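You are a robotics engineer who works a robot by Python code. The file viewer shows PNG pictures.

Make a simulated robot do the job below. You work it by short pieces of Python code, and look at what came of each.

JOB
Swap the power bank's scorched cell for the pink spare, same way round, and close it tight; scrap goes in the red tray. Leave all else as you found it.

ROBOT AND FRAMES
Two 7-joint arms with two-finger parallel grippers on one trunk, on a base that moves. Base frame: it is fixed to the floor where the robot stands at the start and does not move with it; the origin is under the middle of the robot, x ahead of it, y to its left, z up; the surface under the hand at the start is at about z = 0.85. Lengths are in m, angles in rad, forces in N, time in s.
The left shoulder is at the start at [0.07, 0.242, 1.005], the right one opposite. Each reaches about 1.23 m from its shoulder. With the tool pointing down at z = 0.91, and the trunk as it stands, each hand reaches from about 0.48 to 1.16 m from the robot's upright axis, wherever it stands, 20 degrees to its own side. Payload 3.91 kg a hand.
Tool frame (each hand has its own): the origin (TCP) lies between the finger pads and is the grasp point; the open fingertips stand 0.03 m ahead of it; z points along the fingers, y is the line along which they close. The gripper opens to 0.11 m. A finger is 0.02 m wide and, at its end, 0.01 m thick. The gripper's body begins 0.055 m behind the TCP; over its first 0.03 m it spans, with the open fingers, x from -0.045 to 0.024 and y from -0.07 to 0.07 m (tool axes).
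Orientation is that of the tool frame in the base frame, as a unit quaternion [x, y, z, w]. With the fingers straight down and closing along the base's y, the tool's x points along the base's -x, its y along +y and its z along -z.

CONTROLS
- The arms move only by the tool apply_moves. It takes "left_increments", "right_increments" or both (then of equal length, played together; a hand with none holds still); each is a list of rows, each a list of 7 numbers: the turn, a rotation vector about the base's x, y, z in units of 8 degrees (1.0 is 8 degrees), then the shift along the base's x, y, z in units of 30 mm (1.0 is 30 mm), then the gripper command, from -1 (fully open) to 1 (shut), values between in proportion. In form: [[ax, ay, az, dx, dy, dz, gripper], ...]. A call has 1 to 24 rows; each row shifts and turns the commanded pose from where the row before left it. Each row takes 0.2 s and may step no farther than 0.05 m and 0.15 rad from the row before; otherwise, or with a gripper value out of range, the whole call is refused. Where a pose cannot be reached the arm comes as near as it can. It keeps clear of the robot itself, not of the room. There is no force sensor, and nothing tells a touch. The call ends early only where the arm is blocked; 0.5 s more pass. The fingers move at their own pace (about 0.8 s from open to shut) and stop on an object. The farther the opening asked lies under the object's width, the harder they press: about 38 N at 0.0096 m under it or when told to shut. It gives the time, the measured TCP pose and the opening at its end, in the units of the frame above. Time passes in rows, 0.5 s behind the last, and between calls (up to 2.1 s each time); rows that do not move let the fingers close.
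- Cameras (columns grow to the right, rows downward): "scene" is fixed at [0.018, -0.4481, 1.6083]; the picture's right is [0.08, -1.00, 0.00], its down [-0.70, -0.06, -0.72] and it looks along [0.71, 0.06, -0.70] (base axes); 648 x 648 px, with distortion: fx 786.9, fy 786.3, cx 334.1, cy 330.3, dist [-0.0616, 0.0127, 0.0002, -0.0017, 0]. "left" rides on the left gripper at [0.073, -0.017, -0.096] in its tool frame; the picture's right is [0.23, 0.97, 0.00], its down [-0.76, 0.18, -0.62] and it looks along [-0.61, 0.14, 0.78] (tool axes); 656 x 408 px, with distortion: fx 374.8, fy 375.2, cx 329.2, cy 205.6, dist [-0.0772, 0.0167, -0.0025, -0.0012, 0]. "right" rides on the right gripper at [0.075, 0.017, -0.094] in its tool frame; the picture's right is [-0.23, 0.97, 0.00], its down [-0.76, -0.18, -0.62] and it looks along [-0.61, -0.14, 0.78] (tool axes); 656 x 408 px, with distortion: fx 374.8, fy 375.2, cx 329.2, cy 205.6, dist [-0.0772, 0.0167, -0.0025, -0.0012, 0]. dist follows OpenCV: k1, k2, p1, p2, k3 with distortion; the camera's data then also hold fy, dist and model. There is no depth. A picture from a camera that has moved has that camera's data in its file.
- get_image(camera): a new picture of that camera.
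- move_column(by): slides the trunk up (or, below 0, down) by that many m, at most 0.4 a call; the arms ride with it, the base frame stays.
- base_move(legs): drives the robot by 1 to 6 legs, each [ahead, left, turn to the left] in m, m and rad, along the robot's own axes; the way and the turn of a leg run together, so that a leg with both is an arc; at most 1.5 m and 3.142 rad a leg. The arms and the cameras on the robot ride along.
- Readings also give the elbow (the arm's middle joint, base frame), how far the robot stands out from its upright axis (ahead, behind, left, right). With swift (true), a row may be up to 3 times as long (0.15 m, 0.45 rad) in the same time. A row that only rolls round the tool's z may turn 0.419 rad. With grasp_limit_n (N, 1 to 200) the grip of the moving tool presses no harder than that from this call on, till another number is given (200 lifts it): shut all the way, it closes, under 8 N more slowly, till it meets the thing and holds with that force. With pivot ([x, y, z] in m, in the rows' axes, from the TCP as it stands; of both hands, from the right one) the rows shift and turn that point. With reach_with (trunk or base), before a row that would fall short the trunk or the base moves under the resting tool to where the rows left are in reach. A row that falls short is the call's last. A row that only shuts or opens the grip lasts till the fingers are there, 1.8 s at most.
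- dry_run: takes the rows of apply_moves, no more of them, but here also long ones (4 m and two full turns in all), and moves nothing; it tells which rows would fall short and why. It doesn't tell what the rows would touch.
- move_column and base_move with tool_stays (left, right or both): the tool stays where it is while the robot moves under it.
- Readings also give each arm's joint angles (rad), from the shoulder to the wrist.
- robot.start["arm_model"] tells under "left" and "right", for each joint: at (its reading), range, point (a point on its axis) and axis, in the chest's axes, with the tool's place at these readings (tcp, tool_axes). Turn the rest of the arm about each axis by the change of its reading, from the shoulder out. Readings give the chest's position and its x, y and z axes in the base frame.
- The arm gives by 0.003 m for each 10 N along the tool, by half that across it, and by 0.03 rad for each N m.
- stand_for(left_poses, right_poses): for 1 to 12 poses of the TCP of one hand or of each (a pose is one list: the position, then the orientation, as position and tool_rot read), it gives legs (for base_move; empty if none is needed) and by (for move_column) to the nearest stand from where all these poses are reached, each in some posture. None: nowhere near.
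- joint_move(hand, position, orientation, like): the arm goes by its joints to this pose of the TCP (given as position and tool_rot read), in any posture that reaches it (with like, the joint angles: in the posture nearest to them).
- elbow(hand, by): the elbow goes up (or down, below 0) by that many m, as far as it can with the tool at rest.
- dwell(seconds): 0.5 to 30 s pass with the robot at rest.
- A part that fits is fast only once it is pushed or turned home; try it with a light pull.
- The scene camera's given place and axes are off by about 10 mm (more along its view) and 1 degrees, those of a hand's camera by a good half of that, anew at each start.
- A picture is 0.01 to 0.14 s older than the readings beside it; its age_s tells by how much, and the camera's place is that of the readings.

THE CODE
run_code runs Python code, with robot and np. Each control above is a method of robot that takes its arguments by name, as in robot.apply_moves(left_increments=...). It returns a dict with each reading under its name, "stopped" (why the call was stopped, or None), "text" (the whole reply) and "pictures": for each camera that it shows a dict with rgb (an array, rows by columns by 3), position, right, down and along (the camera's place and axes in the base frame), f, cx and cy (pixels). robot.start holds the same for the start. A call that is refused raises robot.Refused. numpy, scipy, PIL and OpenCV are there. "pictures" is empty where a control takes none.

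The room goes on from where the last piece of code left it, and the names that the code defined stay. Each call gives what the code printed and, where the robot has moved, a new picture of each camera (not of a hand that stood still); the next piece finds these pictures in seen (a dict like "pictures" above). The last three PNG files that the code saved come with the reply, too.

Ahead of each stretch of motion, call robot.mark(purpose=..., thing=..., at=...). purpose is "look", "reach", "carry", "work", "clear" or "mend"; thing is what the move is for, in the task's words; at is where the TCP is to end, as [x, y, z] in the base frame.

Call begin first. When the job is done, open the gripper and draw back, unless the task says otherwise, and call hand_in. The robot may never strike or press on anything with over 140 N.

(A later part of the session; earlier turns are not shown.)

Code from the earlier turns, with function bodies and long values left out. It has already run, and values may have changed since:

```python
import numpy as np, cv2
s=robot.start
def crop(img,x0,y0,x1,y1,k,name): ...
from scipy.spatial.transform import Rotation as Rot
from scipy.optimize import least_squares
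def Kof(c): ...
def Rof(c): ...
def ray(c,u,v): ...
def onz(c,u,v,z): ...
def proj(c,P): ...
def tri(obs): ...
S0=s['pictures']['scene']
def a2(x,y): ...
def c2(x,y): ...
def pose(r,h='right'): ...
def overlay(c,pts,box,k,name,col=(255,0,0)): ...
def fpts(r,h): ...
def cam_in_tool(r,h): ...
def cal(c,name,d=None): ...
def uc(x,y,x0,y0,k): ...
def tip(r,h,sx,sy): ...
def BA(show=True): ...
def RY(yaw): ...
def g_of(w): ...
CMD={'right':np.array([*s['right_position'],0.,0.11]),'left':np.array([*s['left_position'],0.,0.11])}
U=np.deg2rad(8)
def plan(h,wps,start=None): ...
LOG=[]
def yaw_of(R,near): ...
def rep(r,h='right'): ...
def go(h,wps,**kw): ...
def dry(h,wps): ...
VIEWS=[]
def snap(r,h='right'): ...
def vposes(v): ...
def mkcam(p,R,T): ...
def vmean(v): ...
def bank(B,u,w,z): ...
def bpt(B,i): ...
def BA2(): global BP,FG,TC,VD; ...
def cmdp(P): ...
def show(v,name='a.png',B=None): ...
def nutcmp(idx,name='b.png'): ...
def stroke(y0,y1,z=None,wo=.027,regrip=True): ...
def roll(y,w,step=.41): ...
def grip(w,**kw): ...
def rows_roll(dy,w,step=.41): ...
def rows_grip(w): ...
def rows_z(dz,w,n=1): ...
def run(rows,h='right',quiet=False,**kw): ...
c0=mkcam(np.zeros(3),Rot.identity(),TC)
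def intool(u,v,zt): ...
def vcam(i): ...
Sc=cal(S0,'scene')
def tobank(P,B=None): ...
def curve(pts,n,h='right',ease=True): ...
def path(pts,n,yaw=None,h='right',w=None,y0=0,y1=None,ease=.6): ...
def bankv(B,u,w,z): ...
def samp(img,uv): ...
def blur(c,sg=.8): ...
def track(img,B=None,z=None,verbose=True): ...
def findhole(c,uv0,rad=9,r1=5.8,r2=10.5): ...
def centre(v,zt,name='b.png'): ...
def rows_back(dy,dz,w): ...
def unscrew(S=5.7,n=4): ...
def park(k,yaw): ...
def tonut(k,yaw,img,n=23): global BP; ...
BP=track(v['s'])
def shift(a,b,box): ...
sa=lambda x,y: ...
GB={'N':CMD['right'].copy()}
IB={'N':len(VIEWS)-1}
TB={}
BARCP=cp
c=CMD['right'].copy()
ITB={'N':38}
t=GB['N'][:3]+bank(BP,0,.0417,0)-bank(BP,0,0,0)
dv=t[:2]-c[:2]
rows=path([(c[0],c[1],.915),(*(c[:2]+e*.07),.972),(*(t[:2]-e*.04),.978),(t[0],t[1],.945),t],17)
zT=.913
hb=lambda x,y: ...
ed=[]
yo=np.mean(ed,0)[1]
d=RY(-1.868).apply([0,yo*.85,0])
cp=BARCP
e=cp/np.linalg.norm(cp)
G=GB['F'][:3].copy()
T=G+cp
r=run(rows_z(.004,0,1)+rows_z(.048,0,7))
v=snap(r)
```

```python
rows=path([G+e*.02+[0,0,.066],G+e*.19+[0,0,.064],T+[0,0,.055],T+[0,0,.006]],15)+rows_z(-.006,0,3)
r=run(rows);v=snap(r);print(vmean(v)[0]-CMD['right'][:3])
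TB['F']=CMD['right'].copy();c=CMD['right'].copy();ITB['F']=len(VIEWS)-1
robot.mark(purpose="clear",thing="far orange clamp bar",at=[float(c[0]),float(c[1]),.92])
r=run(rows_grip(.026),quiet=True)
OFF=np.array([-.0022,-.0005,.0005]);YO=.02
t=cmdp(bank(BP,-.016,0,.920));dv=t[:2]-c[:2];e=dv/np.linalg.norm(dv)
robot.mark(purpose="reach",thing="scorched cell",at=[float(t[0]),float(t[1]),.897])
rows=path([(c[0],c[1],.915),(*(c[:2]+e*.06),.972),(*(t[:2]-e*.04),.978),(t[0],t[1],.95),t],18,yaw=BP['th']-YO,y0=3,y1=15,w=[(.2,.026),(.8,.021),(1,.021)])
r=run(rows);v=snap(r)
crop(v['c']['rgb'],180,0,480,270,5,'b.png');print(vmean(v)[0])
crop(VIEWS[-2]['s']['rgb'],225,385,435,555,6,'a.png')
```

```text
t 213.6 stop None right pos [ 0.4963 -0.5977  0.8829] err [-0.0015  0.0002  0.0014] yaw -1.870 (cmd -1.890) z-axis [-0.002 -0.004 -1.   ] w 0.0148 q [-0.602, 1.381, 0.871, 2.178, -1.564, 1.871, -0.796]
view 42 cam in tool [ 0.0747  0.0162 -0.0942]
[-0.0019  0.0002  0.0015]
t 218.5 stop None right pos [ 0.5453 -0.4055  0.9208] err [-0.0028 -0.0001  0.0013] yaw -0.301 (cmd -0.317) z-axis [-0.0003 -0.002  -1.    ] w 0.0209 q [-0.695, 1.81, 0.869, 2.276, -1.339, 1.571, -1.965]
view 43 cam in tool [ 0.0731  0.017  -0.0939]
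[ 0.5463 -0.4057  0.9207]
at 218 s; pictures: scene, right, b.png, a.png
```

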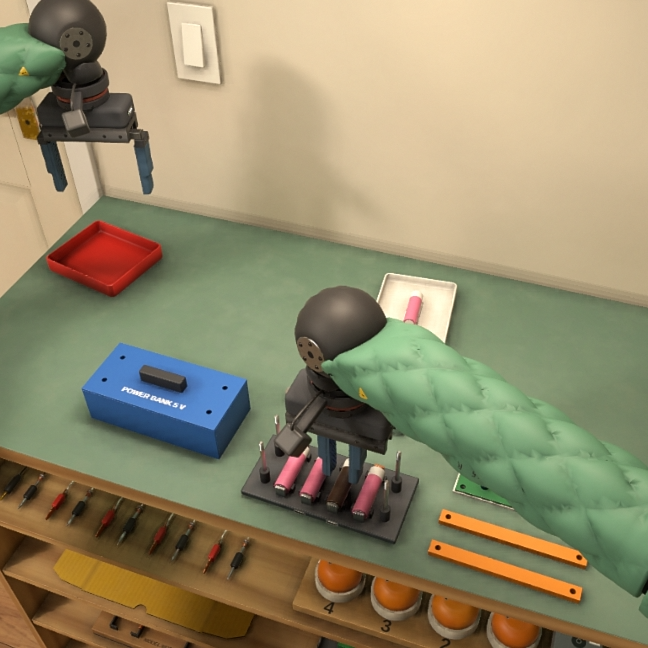

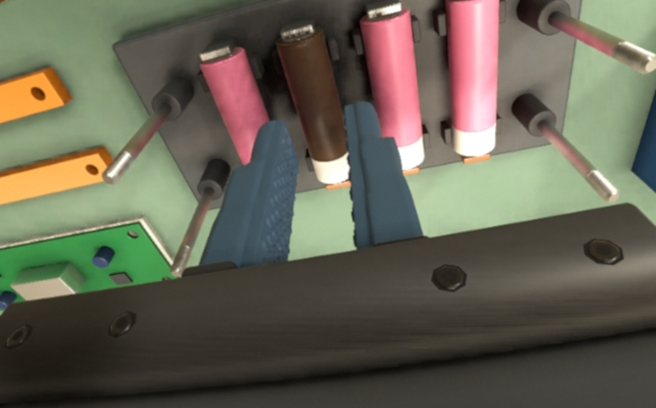

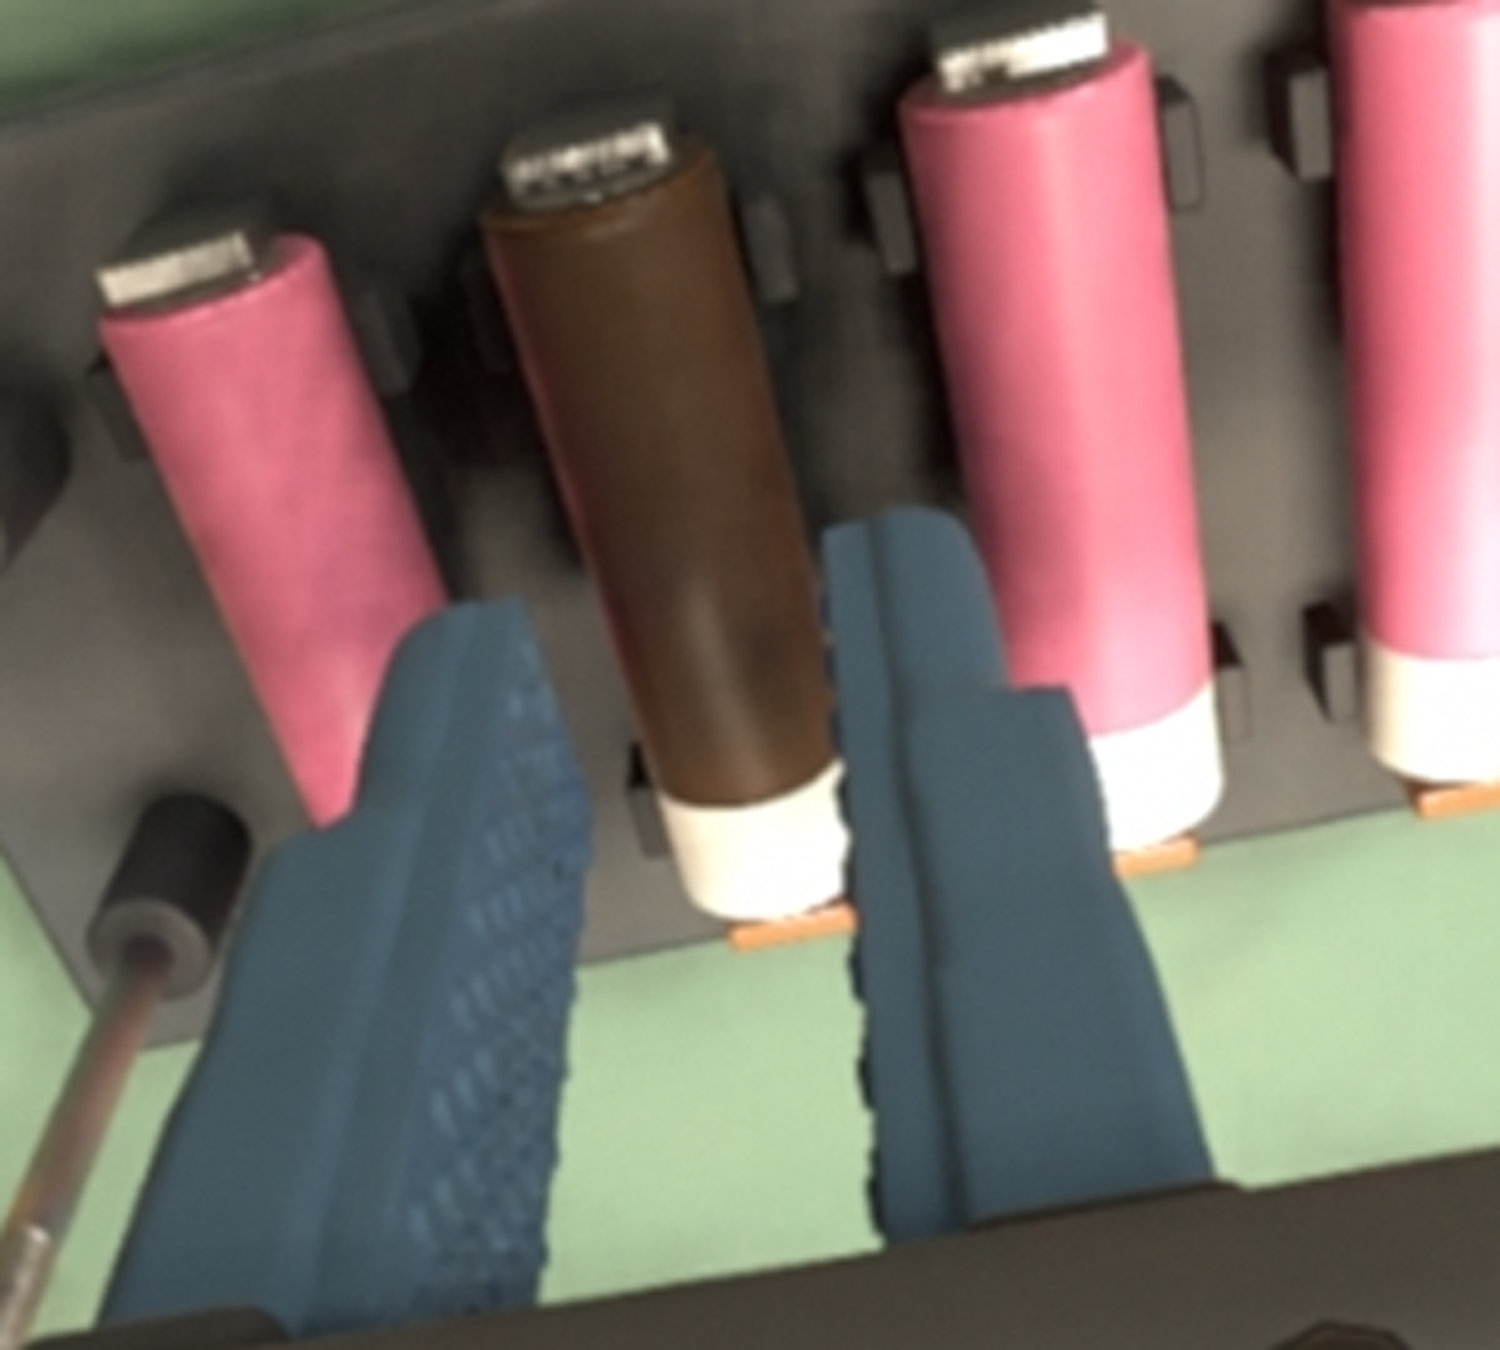

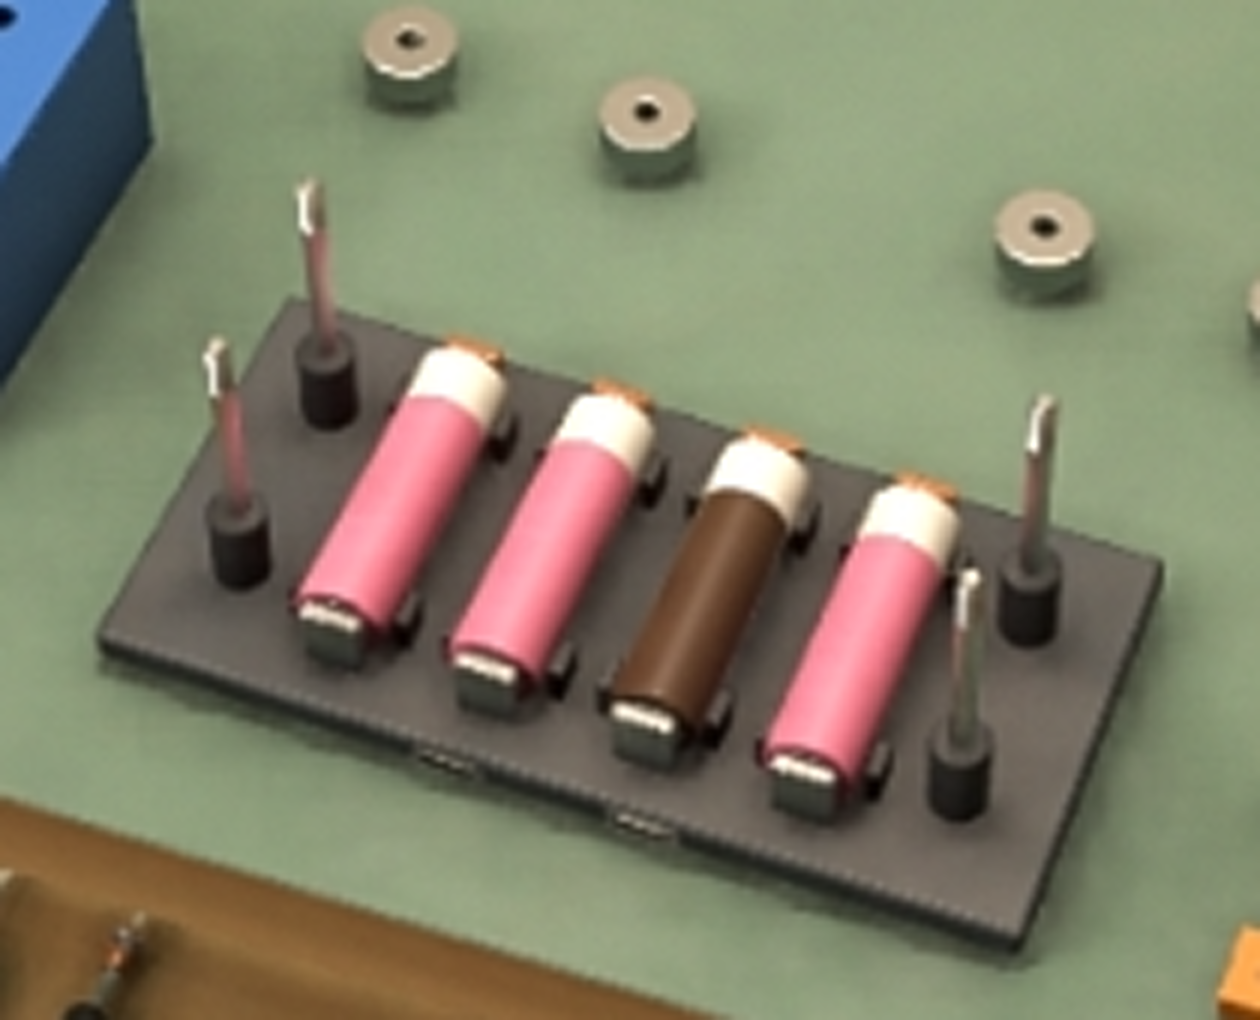

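```python
hb=lambda x,y:uc(x,y,180,0,5)
def cylfit(cam,L,R_,z,x0,r=None):
    o=np.array(cam['position'])
    def f(x):
        a=np.array([np.cos(x[1]),np.sin(x[1]),0]);nrm=np.array([-a[1],a[0],0]);p=np.array([x0[0],x0[1],z])+x[0]*nrm;res=[]
        for pts in(L,R_):
            for uv in pts:
                d=ray(cam,*uv);n=np.cross(a,d);n/=np.linalg.norm(n);res.append(abs(n@(p-o))-x[2])
        return np.array(res)*1000
    o_=least_squares(f,[0,x0[2],.009],x_scale=[.001,.01,.001]);x=o_.x
    return np.array([x0[0]-np.sin(x[1])*x[0],x0[1]+np.cos(x[1])*x[0],z]),x[1],x[2],o_.fun.round(2)
zt=.9207-.8698
print('scorched',cylfit(c0,[hb(*p) for p in[(484,235),(572,530),(660,800),(686,890)]],[hb(*p) for p in[(718,170),(770,400),(812,580)]],zt,(0,0,0)))
print('cell2',cylfit(c0,[hb(*p) for p in[(899,120),(935,340),(962,500)]],[hb(*p) for p in[(1150,65),(1185,420),(1222,780)]],zt,(0,.032,0)))
print('cell4',cylfit(c0,[hb(*p) for p in[(100,335),(205,580),(315,822)]],[hb(*p) for p in[(324,255),(385,430),(445,595)]],zt,(0,-.032,0)))
S42=cal(VIEWS[42]['s'],'scene');H43=vcam(43)
for nm,a,b in[('ntab',(643,716),(587,158)),('ftab',(772,439),(795,928)),('ntab2',(485,666),(1022,50))]:
    P,e=tri([(S42,*sa(*a)),(H43,*hb(*b))]);print(nm,tobank(P),e,intool(*hb(*b),.9207-.8755))
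for p in[(600,207),(752,803),(770,918)]:print(intool(*hb(*p),zt-.009))
```

```text
scorched (array([-0.    , -0.0007,  0.0509]), np.float64(-0.00635067404656454), np.float64(0.009153355730437341), array([-0.05,  0.21, -0.16,  0.  ,  0.11, -0.05, -0.06]))
cell2 (array([-0.    ,  0.0316,  0.0509]), np.float64(-0.003969001139810286), np.float64(0.009370215651736036), array([-0.18,  0.05,  0.14, -0.02, -0.12,  0.13]))
cell4 (array([-0.    , -0.032 ,  0.0509]), np.float64(-0.007502221403072212), np.float64(0.009198826293765628), array([-0.03,  0.14, -0.11,  0.09, -0.06, -0.03]))
ntab [-0.016  -0.0344  0.875 ] [array([-0.1,  0. ]), array([-0.2,  0.3])] [ 0.0349 -0.0002  0.0452]
ftab [-0.0158  0.0353  0.875 ] [array([ 0.1, -0.2]), array([-0.1, -0.4])] [-0.0348  0.0002  0.0452]
ntab2 [ 0.0159 -0.0346  0.8749] [array([ 0., -0.]), array([ 0., -0.])] [0.0351 0.0314 0.0452]
[0.0322 0.0002 0.0419]
[-0.0186 -0.0003  0.0419]
[-0.0309 -0.0014  0.0419]
at 218 s; pictures: none, as the robot has not moved
```

```python
d=RY(-.297).apply([0,-.0005,0])
r=run([[0,0,.005/U,d[0]/.03,d[1]/.03,-.008/.03,g_of(.021)]]+rows_z(.8955-(CMD['right'][2]-.008),.021,4));v=snap(r);print(vmean(v)[0]-CMD['right'][:3])
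assert abs(r['right_position'][2]-.896)<.0025
r=run(rows_grip(0),grasp_limit_n=30);v=snap(r)
GC=CMD['right'].copy();IC=len(VIEWS)-1
crop(v['c']['rgb'],180,0,480,270,5,'b.png')
```

```text
t 219.9 stop None right pos [ 0.547  -0.4057  0.8972] err [-0.001   0.0002  0.0017] yaw -0.291 (cmd -0.312) z-axis [ 0.0003  0.002  -1.    ] w 0.0209 q [-0.716, 1.806, 0.84, 2.283, -1.374, 1.536, -1.974]
view 44 cam in tool [ 0.0745  0.0167 -0.0936]
[-0.0008 -0.0002  0.0015]
t 220.6 stop None right pos [ 0.5468 -0.4057  0.8976] err [-0.0012  0.0002  0.0021] yaw -0.291 (cmd -0.312) z-axis [-0.004   0.0006 -1.    ] w 0.017 q [-0.716, 1.805, 0.841, 2.283, -1.37, 1.536, -1.976]
view 45 cam in tool [ 0.0738  0.0166 -0.0939]
at 221 s; pictures: scene, right, b.png
```

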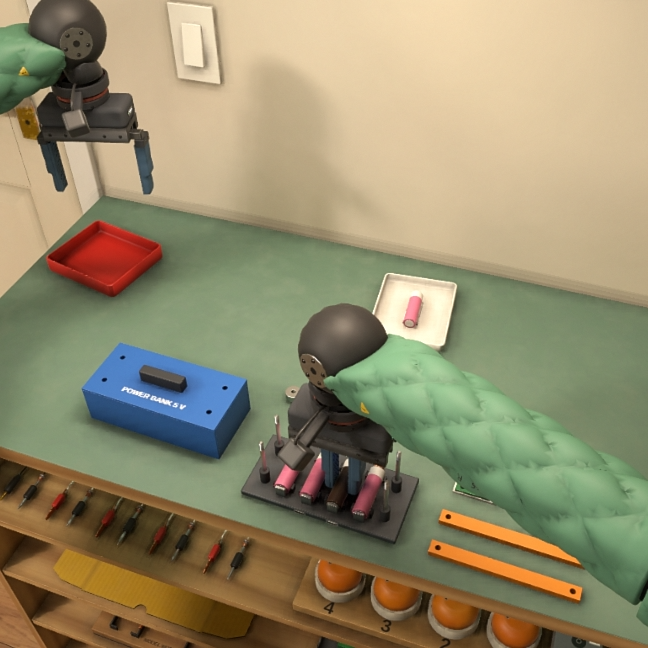

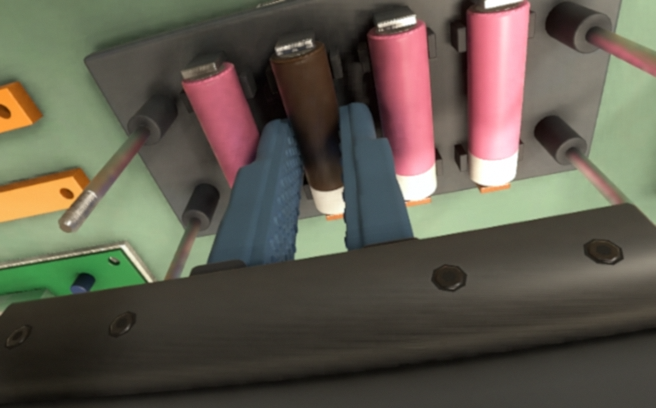

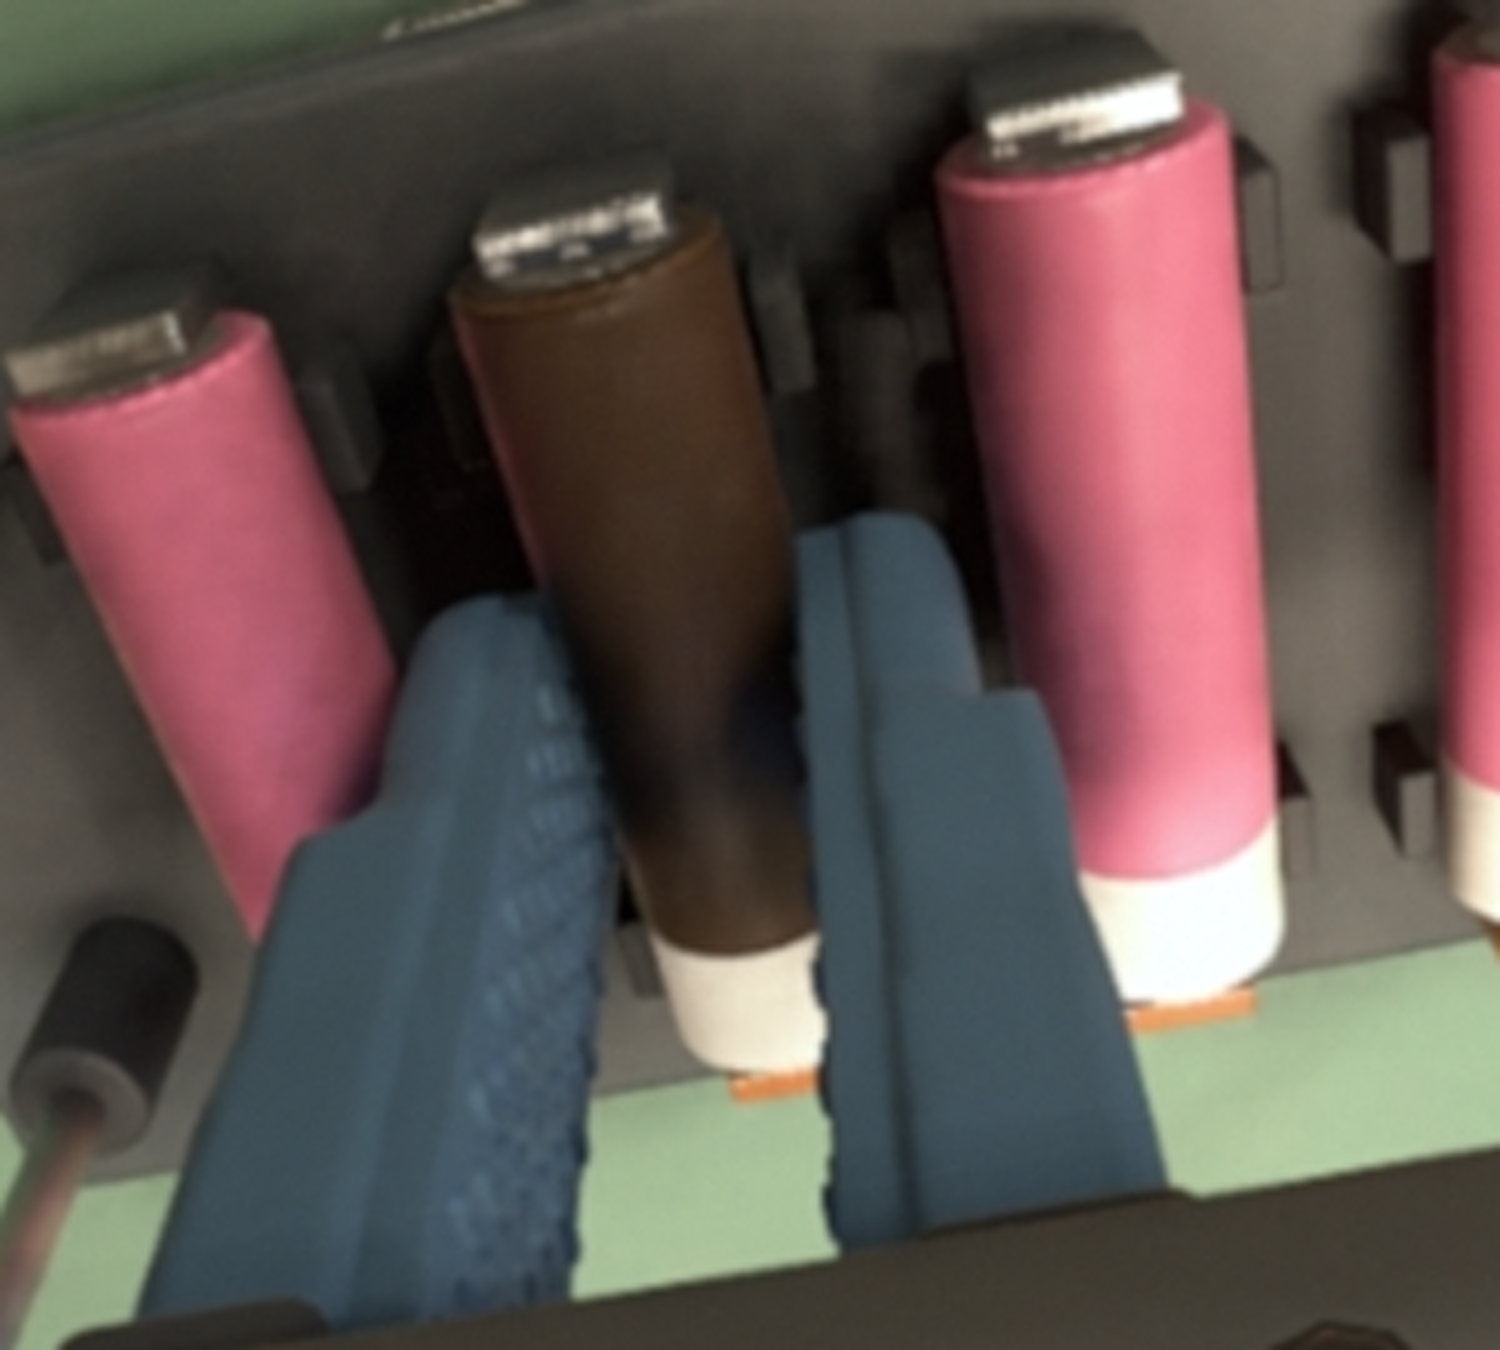

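```python
robot.mark(purpose="carry",thing="scorched cell to the red tray",at=[.955,0,.892])
r=run(rows_z(.003,0,1)+rows_z(.014,0,3));v=snap(r);ICH=len(VIEWS)-1
crop(v['c']['rgb'],180,0,480,270,5,'b.png')
RT=np.array([onz(Sc,*p,.872) for p in [(47,260),(101,222),(162,245),(111,287)]]);print(RT,RT.mean(0))
crop(S0['rgb'],35,205,175,305,8,'a.png')
print([onz(Sc,*uc(x,y,350,255,7),z) for x,y,z in[(415,478,.8625),(465,270,.8625),(122,540,.868),(660,632,.868),(748,200,.868),(252,127,.868)]])
```

```text
t 221.8 stop None right pos [ 0.5456 -0.4059  0.9133] err [-0.0024 -0.      0.0008] yaw -0.291 (cmd -0.312) z-axis [-0.004   0.0006 -1.    ] w 0.017 q [-0.691, 1.812, 0.85, 2.278, -1.344, 1.557, -1.976]
view 46 cam in tool [ 0.0746  0.0179 -0.0936]
[[ 0.9289  0.081   0.872 ]
 [ 1.0335  0.0261  0.872 ]
 [ 0.9779 -0.0899  0.872 ]
 [ 0.8713 -0.0383  0.872 ]] [ 0.9529 -0.0053  0.872 ]
[array([ 0.8331, -0.4798,  0.8625]), array([ 0.8989, -0.4898,  0.8625]), array([ 0.8048, -0.4216,  0.868 ]), array([ 0.7858, -0.5277,  0.868 ]), array([ 0.9196, -0.5496,  0.868 ]), array([ 0.9369, -0.4435,  0.868 ])]
at 222 s; pictures: scene, right, b.png, a.png
```

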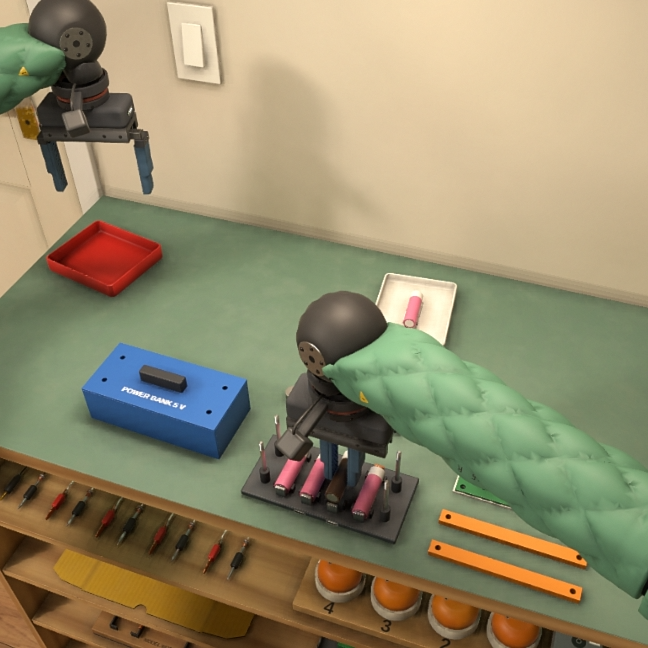

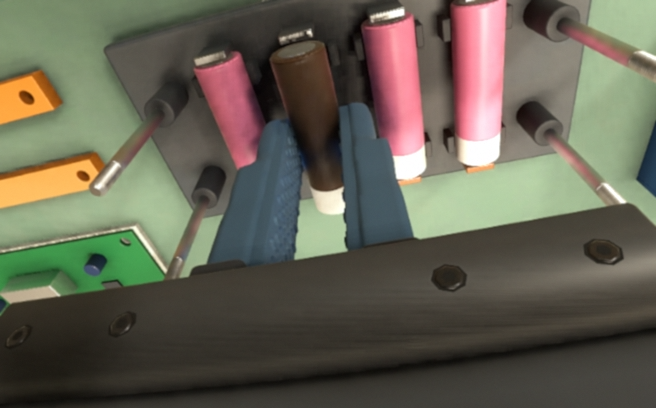

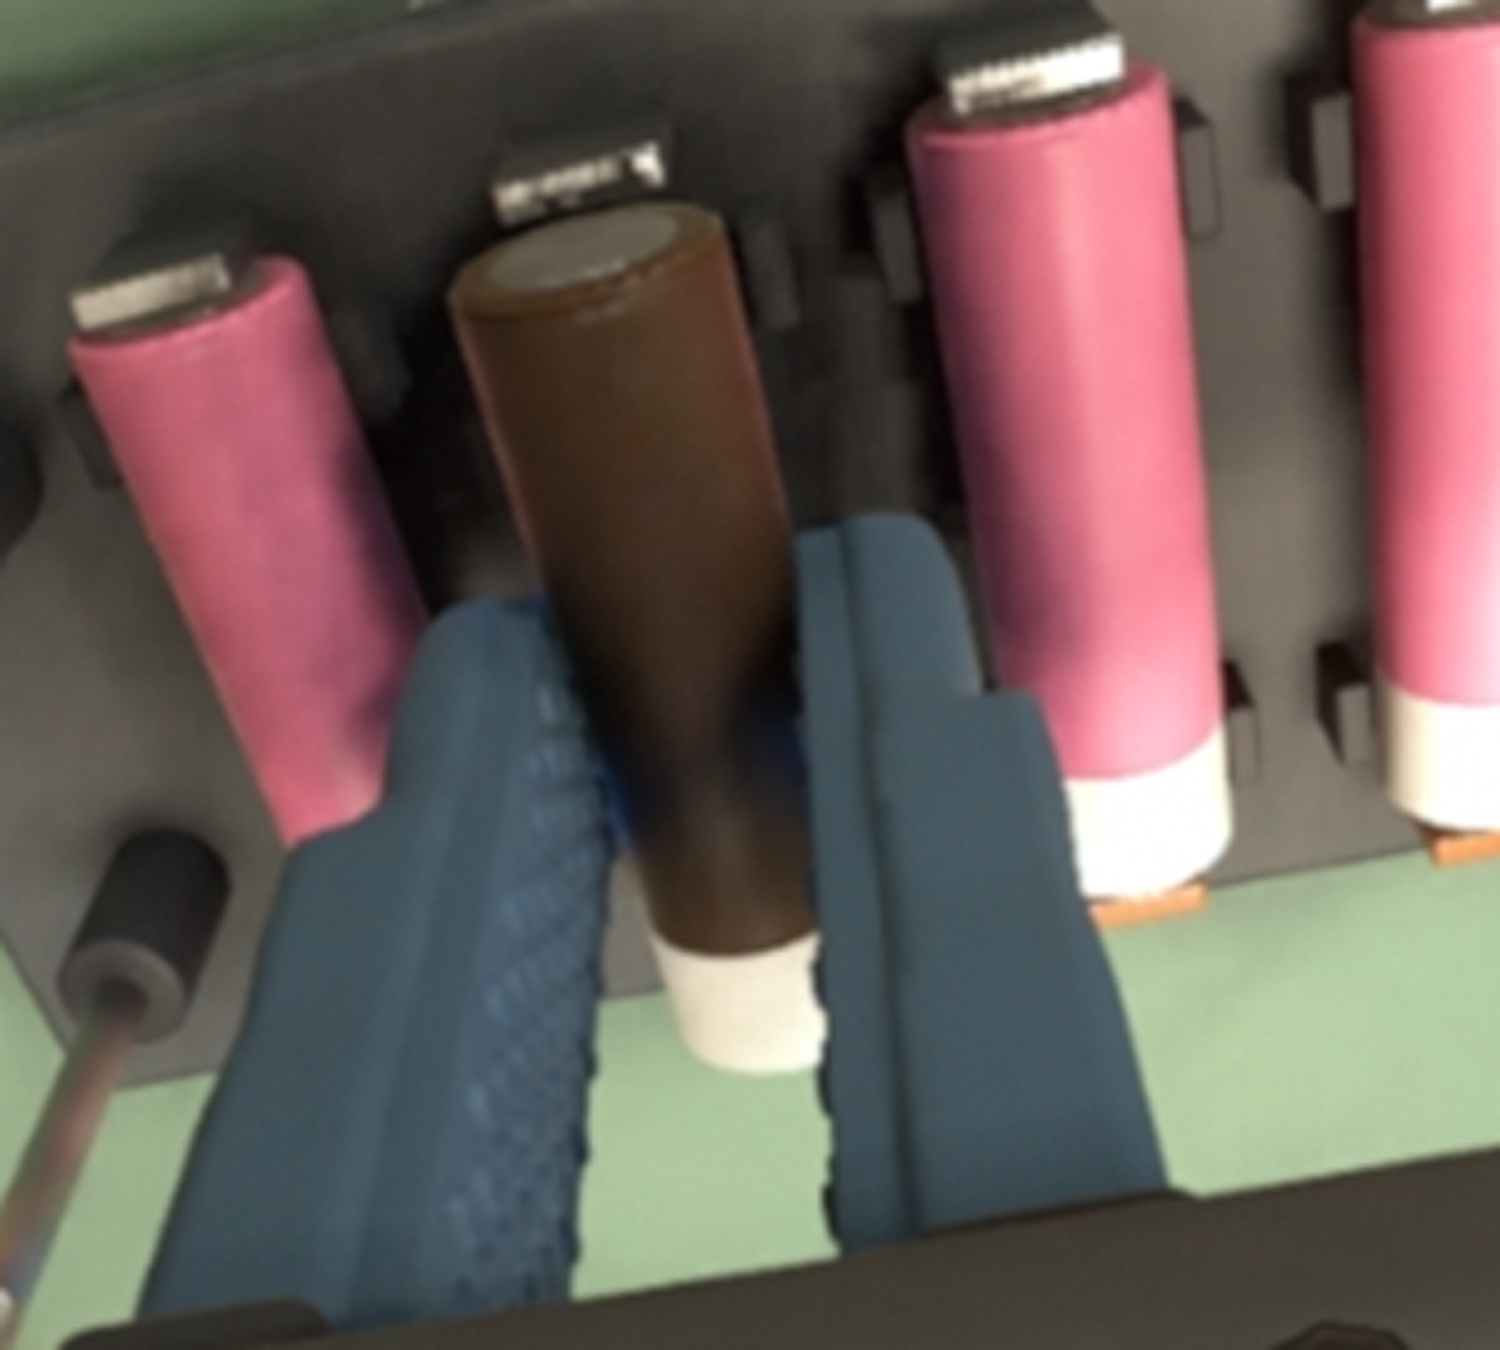

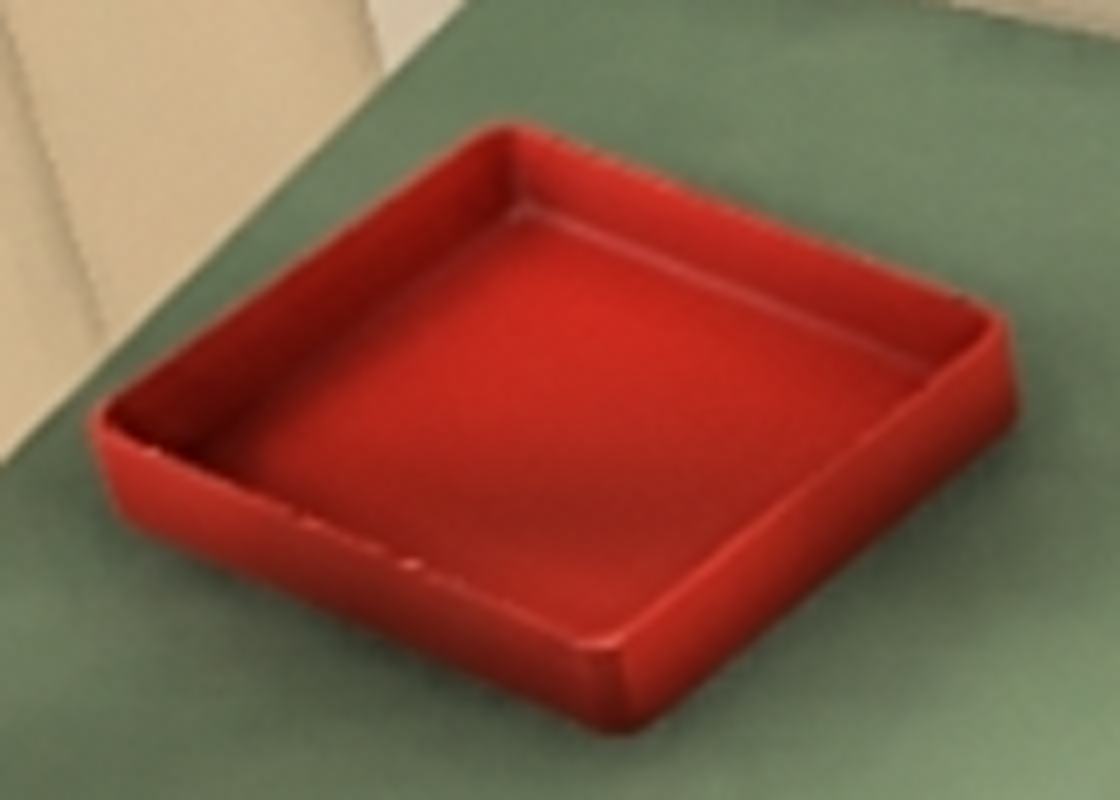

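```python
c=CMD['right'].copy();t=cmdp([.951,-.006,.90]);dv=t[:2]-c[:2];e=dv/np.linalg.norm(dv)
rr=path([(c[0],c[1],.955),(*(c[:2]+e*.05),.988),(*(t[:2]-e*.10),.975),(t[0],t[1],.935),t],24,yaw=-.45,y0=4)
ll=path([(.875,.08,1.08),(.85,.22,1.09)],14,h='left')+[[0,0,0,0,0,0,-1]]*10
print(robot.dry_run(left_increments=ll,right_increments=rr)['text'])
```

```text
right hand would fall short: row 16, 17, 18, 19, 20, 21, 24 (row 16: joint 1, 2 at its end (1 is at the shoulder); short by 0.029 m and 0.0 rad; the last pose is in reach with the trunk moved by 0.1 m; with reach_with the robot looks for a place from which the rows are in reach)
at 222 s; pictures: scene
```

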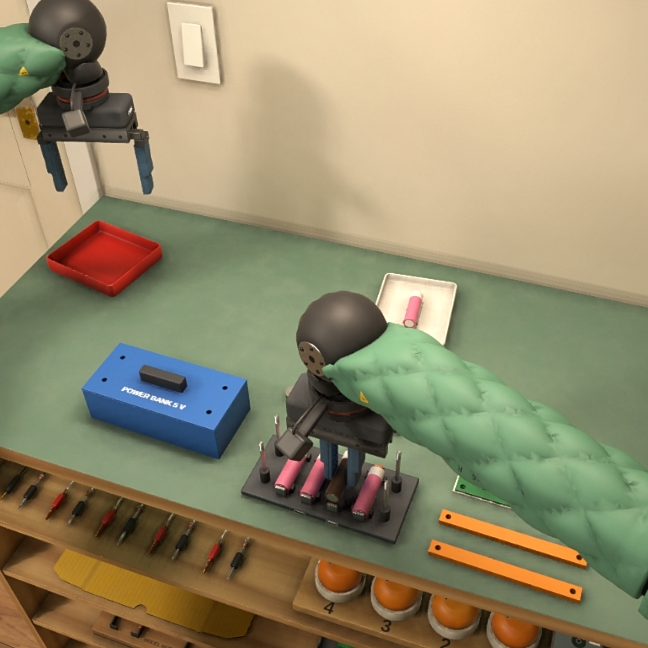

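```python
def tiltrows(rows,rv,i0,i1):
    rows=[list(q) for q in rows]
    for i in range(i0,i1):
        for k in range(3): rows[i][k]+=rv[k]/(i1-i0)/U
    return rows
for name,tt,zmid in(('centre low',[.951,-.006,.895],.95),('near',[.935,-.03,.895],.95),('nearer',[.925,-.03,.895],.94)):
    t=cmdp(tt);dv=t[:2]-c[:2];e=dv/np.linalg.norm(dv)
    rr=path([(c[0],c[1],.955),(*(c[:2]+e*.05),.982),(*(t[:2]-e*.16),zmid),(t[0],t[1],.92),t],24,yaw=-.45,y0=4)
    print(name,robot.dry_run(left_increments=ll,right_increments=rr)['text'])
t=cmdp([.945,-.012,.895]);dv=t[:2]-c[:2];e=dv/np.linalg.norm(dv)
rr=path([(c[0],c[1],.955),(*(c[:2]+e*.05),.982),(*(t[:2]-e*.16),.95),(t[0],t[1],.92),t],24)
for ang in(.2,.35):
    ax=RY(-.297).apply([-1,0,0]);print('lean about cell axis',ang,robot.dry_run(left_increments=ll,right_increments=tiltrows(rr,ax*ang,6,16))['text'])
    ax=-RY(-.297).apply([0,1,0]);print('lean fwd',ang,robot.dry_run(left_increments=ll,right_increments=tiltrows(rr,ax*ang,6,16))['text'])
```

```text
centre low right hand would fall short: row 16, 17, 18, 19, 20, 21, 22 (row 16: joint 1, 2 at its end (1 is at the shoulder); short by 0.018 m and 0.0 rad; the last pose is in reach with the trunk moved by 0.1 m; with reach_with the robot looks for a place from which the rows are in reach)
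near right hand would fall short: row 17, 18, 19, 20, 21, 22 (row 17: joint 1, 2 at its end (1 is at the shoulder); short by 0.036 m and 0.0 rad; the last pose is in reach with the trunk moved by 0.1 m; with reach_with the robot looks for a place from which the rows are in reach)
nearer right hand would fall short: row 17, 18, 19, 20, 21, 22 (row 17: joint 1, 2 at its end (1 is at the shoulder); short by 0.031 m and 0.0 rad; the last pose is in reach with the trunk moved by 0.1 m; with reach_with the robot looks for a place from which the rows are in reach)
lean about cell axis 0.2 right hand would fall short: row 17, 18, 19, 20, 21, 22 (row 17: joint 1, 2 at its end (1 is at the shoulder); short by 0.016 m and 0.0 rad; the last pose is in reach with the trunk moved by 0.05 m; with reach_with the robot looks for a place from which the rows are in reach)
lean fwd 0.2 right hand would fall short: row 17, 18, 19, 20, 21, 22 (row 17: joint 1, 2 at its end (1 is at the shoulder); short by 0.038 m and 0.0 rad; the last pose is in reach with the trunk moved by 0.1 m; with reach_with the robot looks for a place from which the rows are in reach)
lean about cell axis 0.35 right hand would fall short: row 18, 19, 20, 21, 22 (row 18: joint 1, 2 at its end (1 is at the shoulder); short by 0.03 m and 0.0 rad; the last pose is in reach with the trunk moved by 0.1 m; with reach_with the robot looks for a place from which the rows are in reach)
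lean fwd 0.35 right hand would fall short: row 17, 18, 19, 20, 21, 22 (row 17: joint 1, 2 at its end (1 is at the shoulder); short by 0.03 m and 0.0 rad; the last pose is in reach with the trunk moved by 0.1 m; with reach_with the robot looks for a place from which the rows are in reach)
at 222 s; pictures: scene
```

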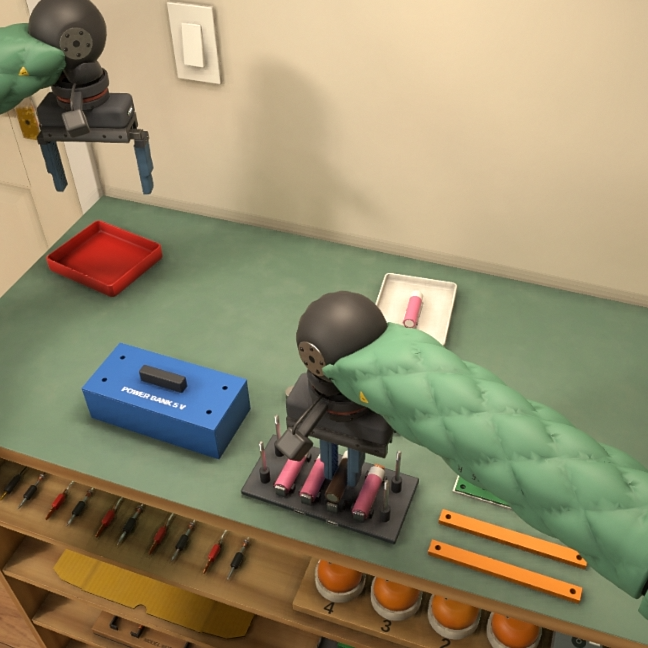

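```python
AM=s['arm_model']['right'];Q0=np.array(AM['at']);AX=np.array(AM['axis']);AX/=np.linalg.norm(AX,axis=1)[:,None];PP=np.array(AM['point']);RNG=np.array(AM['range'])
CH=np.array(LOG[-1]['chest position']);CA=np.array(LOG[-1]['chest axes']).T
def fk(q):
    R=np.eye(3);t=np.zeros(3);pts=[]
    for i in range(7):
        pts.append(R@PP[i]+t);Ri=Rot.from_rotvec(AX[i]*(q[i]-Q0[i])).as_matrix();t=t+R@(PP[i]-Ri@PP[i]);R=R@Ri
    return CH+CA@(R@np.array(AM['tcp'])+t),CA@R@np.array(AM['tool_axes']).T,CH+np.array(pts)@CA.T
qn=np.array(LOG[-1]['right_joint angles']);print(fk(qn)[0],LOG[-1]['right_position'],fk(qn)[2][3],LOG[-1]['right_elbow'])
def ik(p,R,q0,wq=.003):
    def f(q):
        a,b,_=fk(q);return np.r_[a-p,.3*Rot.from_matrix(b@R.as_matrix().T).as_rotvec(),wq*(q-q0)]
    o=least_squares(f,np.clip(q0,RNG[:,0]+.11,RNG[:,1]-.11),bounds=(RNG[:,0]+.05,RNG[:,1]-.05));return o.x,np.linalg.norm(o.fun[:6])
qa,_=ik(np.array([.56,-.405,1.02]),RY(-.297),qn);print(qa)
for tgt in([.85,-.12,1.02],[.93,-.02,1.0]):
  for seed in([1.7,.3,-1.3,1.2,-1.5,1.85,-1.5],[2.2,.3,-2.,1.2,-1.,1.6,-1.5],[2.2,.1,-2.4,1.2,-.5,1.3,-1.5]):
    qb,er=ik(np.array(tgt),RY(-.297),np.array(seed));print('\n',tgt,qb,er,'elbow',fk(qb)[2][3])
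    for a in np.linspace(0,1,7):
        p,R,P=fk(qa+(qb-qa)*a);print('  ',p,R[:,2].round(2),P[3].round(2),P[5].round(2))
print(robot.stand_for(right_poses=[[.951,-.006,.89,*RY(-.297).as_quat()]])['text'])
```

```text
[ 0.5386 -0.4012  0.9215] [0.5456, -0.4059, 0.9133] [ 0.1896 -0.7605  1.1094] [0.1864, -0.7586, 1.1068]
[-0.6079  1.8814  0.9256  2.1643 -1.1951  1.6627 -2.0141]

 [0.85, -0.12, 1.02] [ 1.6579  0.5417 -1.3086  1.4919 -1.5176  1.8814 -1.8761] 1.5399127172242666e-05 elbow [ 0.5505 -0.4902  1.0556]
   [ 0.56  -0.405  1.02 ] [ 0.  0. -1.] [ 0.2  -0.75  1.15] [ 0.56 -0.4   1.21]
   [ 0.5582 -0.5345  1.002 ] [ 0.05  0.14 -0.99] [ 0.12 -0.78  1.06] [ 0.55 -0.56  1.19]
   [ 0.5804 -0.5862  0.9369] [ 0.07  0.31 -0.95] [ 0.12 -0.78  0.94] [ 0.57 -0.65  1.12]
   [ 0.6521 -0.5412  0.877 ] [ 0.03  0.45 -0.89] [ 0.2  -0.75  0.85] [ 0.65 -0.63  1.05]
   [ 0.7465 -0.4169  0.872 ] [-0.06  0.47 -0.88] [ 0.34 -0.68  0.83] [ 0.76 -0.51  1.04]
   [ 0.8181 -0.2589  0.9278] [-0.1   0.31 -0.94] [ 0.47 -0.6   0.91] [ 0.84 -0.32  1.11]
   [ 0.85 -0.12  1.02] [-0.  0. -1.] [ 0.55 -0.49  1.06] [ 0.85 -0.12  1.21]

 [0.85, -0.12, 1.02] [ 2.0971  0.5129 -1.9822  1.4919 -1.1068  1.4848 -1.9808] 1.8744755521292767e-05 elbow [ 0.5008 -0.4776  1.2364]
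   [ 0.56  -0.405  1.02 ] [ 0.  0. -1.] [ 0.2  -0.75  1.15] [ 0.56 -0.4   1.21]
   [ 0.5586 -0.5222  0.9857] [ 0.03  0.23 -0.97] [ 0.11 -0.78  1.06] [ 0.55 -0.57  1.17]
   [ 0.5956 -0.5379  0.9111] [ 0.04  0.48 -0.87] [ 0.13 -0.78  0.94] [ 0.59 -0.63  1.08]
   [ 0.6792 -0.4428  0.8638] [-0.04  0.63 -0.77] [ 0.24 -0.74  0.87] [ 0.69 -0.56  1.01]
   [ 0.7591 -0.2867  0.8771] [-0.16  0.6  -0.78] [ 0.39 -0.67  0.9 ] [ 0.79 -0.4   1.03]
   [ 0.8076 -0.1548  0.9284] [-0.18  0.37 -0.91] [ 0.49 -0.58  1.04] [ 0.84 -0.23  1.1 ]
   [ 0.85 -0.12  1.02] [-0.  0. -1.] [ 0.5  -0.48  1.24] [ 0.85 -0.12  1.21]

 [0.85, -0.12, 1.02] [ 2.3252  0.3687 -2.3745  1.4919 -0.7991  1.2633 -2.1406] 2.3571335606587966e-05 elbow [ 0.4641 -0.4127  1.3365]
   [ 0.56  -0.405  1.02 ] [ 0.  0. -1.] [ 0.2  -0.75  1.15] [ 0.56 -0.4   1.21]
   [ 0.5565 -0.5139  0.9693] [ 0.01  0.31 -0.95] [ 0.11 -0.78  1.05] [ 0.55 -0.57  1.15]
   [ 0.6036 -0.4948  0.8859] [-0.    0.62 -0.79] [ 0.15 -0.77  0.91] [ 0.6  -0.61  1.04]
   [ 0.6888 -0.353   0.8491] [-0.15  0.76 -0.64] [ 0.28 -0.72  0.86] [ 0.72 -0.5   0.97]
   [ 0.7473 -0.173   0.8685] [-0.31  0.67 -0.68] [ 0.44 -0.63  0.93] [ 0.81 -0.3   1.  ]
   [ 0.7851 -0.0713  0.9064] [-0.28  0.39 -0.88] [ 0.52 -0.53  1.12] [ 0.84 -0.15  1.07]
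   [ 0.85 -0.12  1.02] [-0.  0. -1.] [ 0.46 -0.41  1.34] [ 0.85 -0.12  1.21]

 [0.93, -0.02, 1.0] [ 1.6703  0.3048 -1.3621  1.1782 -1.5732  1.8264 -1.9614] 1.7880401814171296e-05 elbow [ 0.5947 -0.3697  1.0639]
   [ 0.56  -0.405  1.02 ] [ 0.  0. -1.] [ 0.2  -0.75  1.15] [ 0.56 -0.4   1.21]
   [ 0.5693 -0.561   0.9921] [ 0.07  0.18 -0.98] [ 0.11 -0.78  1.04] [ 0.56 -0.6   1.18]
   [ 0.6059 -0.6197  0.8987] [ 0.09  0.4  -0.91] [ 0.12 -0.77  0.9 ] [ 0.59 -0.7   1.07]
   [ 0.7039 -0.5506  0.8145] [ 0.03  0.56 -0.83] [ 0.23 -0.72  0.8 ] [ 0.7  -0.66  0.97]
   [ 0.8223 -0.3816  0.8078] [-0.1   0.57 -0.82] [ 0.39 -0.63  0.8 ] [ 0.84 -0.49  0.96]
   [ 0.9015 -0.182   0.8803] [-0.15  0.37 -0.92] [ 0.53 -0.51  0.89] [ 0.93 -0.25  1.05]
   [ 0.93 -0.02  1.  ] [ 0.  0. -1.] [ 0.59 -0.37  1.06] [ 0.93 -0.02  1.19]

 [0.93, -0.02, 1.0] [ 1.9997  0.2747 -1.9682  1.1783 -1.0859  1.4938 -2.043 ] 2.0742820778953994e-05 elbow [ 0.5592 -0.3557  1.2113]
   [ 0.56  -0.405  1.02 ] [ 0.  0. -1.] [ 0.2  -0.75  1.15] [ 0.56 -0.4   1.21]
   [ 0.5684 -0.5456  0.9724] [ 0.03  0.28 -0.96] [ 0.11 -0.78  1.04] [ 0.56 -0.6   1.15]
   [ 0.6195 -0.5639  0.8692] [ 0.04  0.57 -0.82] [ 0.14 -0.77  0.9 ] [ 0.61 -0.67  1.03]
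   [ 0.7258 -0.4424  0.8003] [-0.07  0.73 -0.68] [ 0.27 -0.71  0.82] [ 0.74 -0.58  0.93]
   [ 0.8227 -0.2459  0.8119] [-0.24  0.67 -0.7 ] [ 0.44 -0.61  0.85] [ 0.87 -0.37  0.94]
   [ 0.8787 -0.0805  0.8761] [-0.26  0.41 -0.87] [ 0.55 -0.49  1.  ] [ 0.93 -0.16  1.04]
   [ 0.93 -0.02  1.  ] [ 0.  0. -1.] [ 0.56 -0.36  1.21] [ 0.93 -0.02  1.19]

 [0.93, -0.02, 1.0] [ 2.1802  0.1573 -2.3449  1.1783 -0.7354  1.3129 -2.185 ] 2.4021930304543185e-05 elbow [ 0.5277 -0.3004  1.2908]
   [ 0.56  -0.405  1.02 ] [ 0.  0. -1.] [ 0.2  -0.75  1.15] [ 0.56 -0.4   1.21]
   [ 0.5653 -0.5356  0.9545] [ 0.    0.36 -0.93] [ 0.11 -0.78  1.03] [ 0.56 -0.6   1.13]
   [ 0.6248 -0.5182  0.8423] [-0.02  0.69 -0.72] [ 0.15 -0.76  0.88] [ 0.63 -0.65  0.98]
   [ 0.7295 -0.3519  0.7844] [-0.19  0.82 -0.54] [ 0.31 -0.69  0.81] [ 0.77 -0.51  0.89]
   [ 0.8018 -0.137   0.801 ] [-0.39  0.72 -0.58] [ 0.48 -0.58  0.88] [ 0.88 -0.27  0.91]
   [ 0.8492 -0.0061  0.8506] [-0.36  0.42 -0.83] [ 0.57 -0.44  1.07] [ 0.92 -0.09  1.01]
   [ 0.93 -0.02  1.  ] [ 0.  0. -1.] [ 0.53 -0.3   1.29] [ 0.93 -0.02  1.19]
legs: [[0.15, 0.0, 0.0]]
by: 0.0
at 222 s; pictures: scene
```

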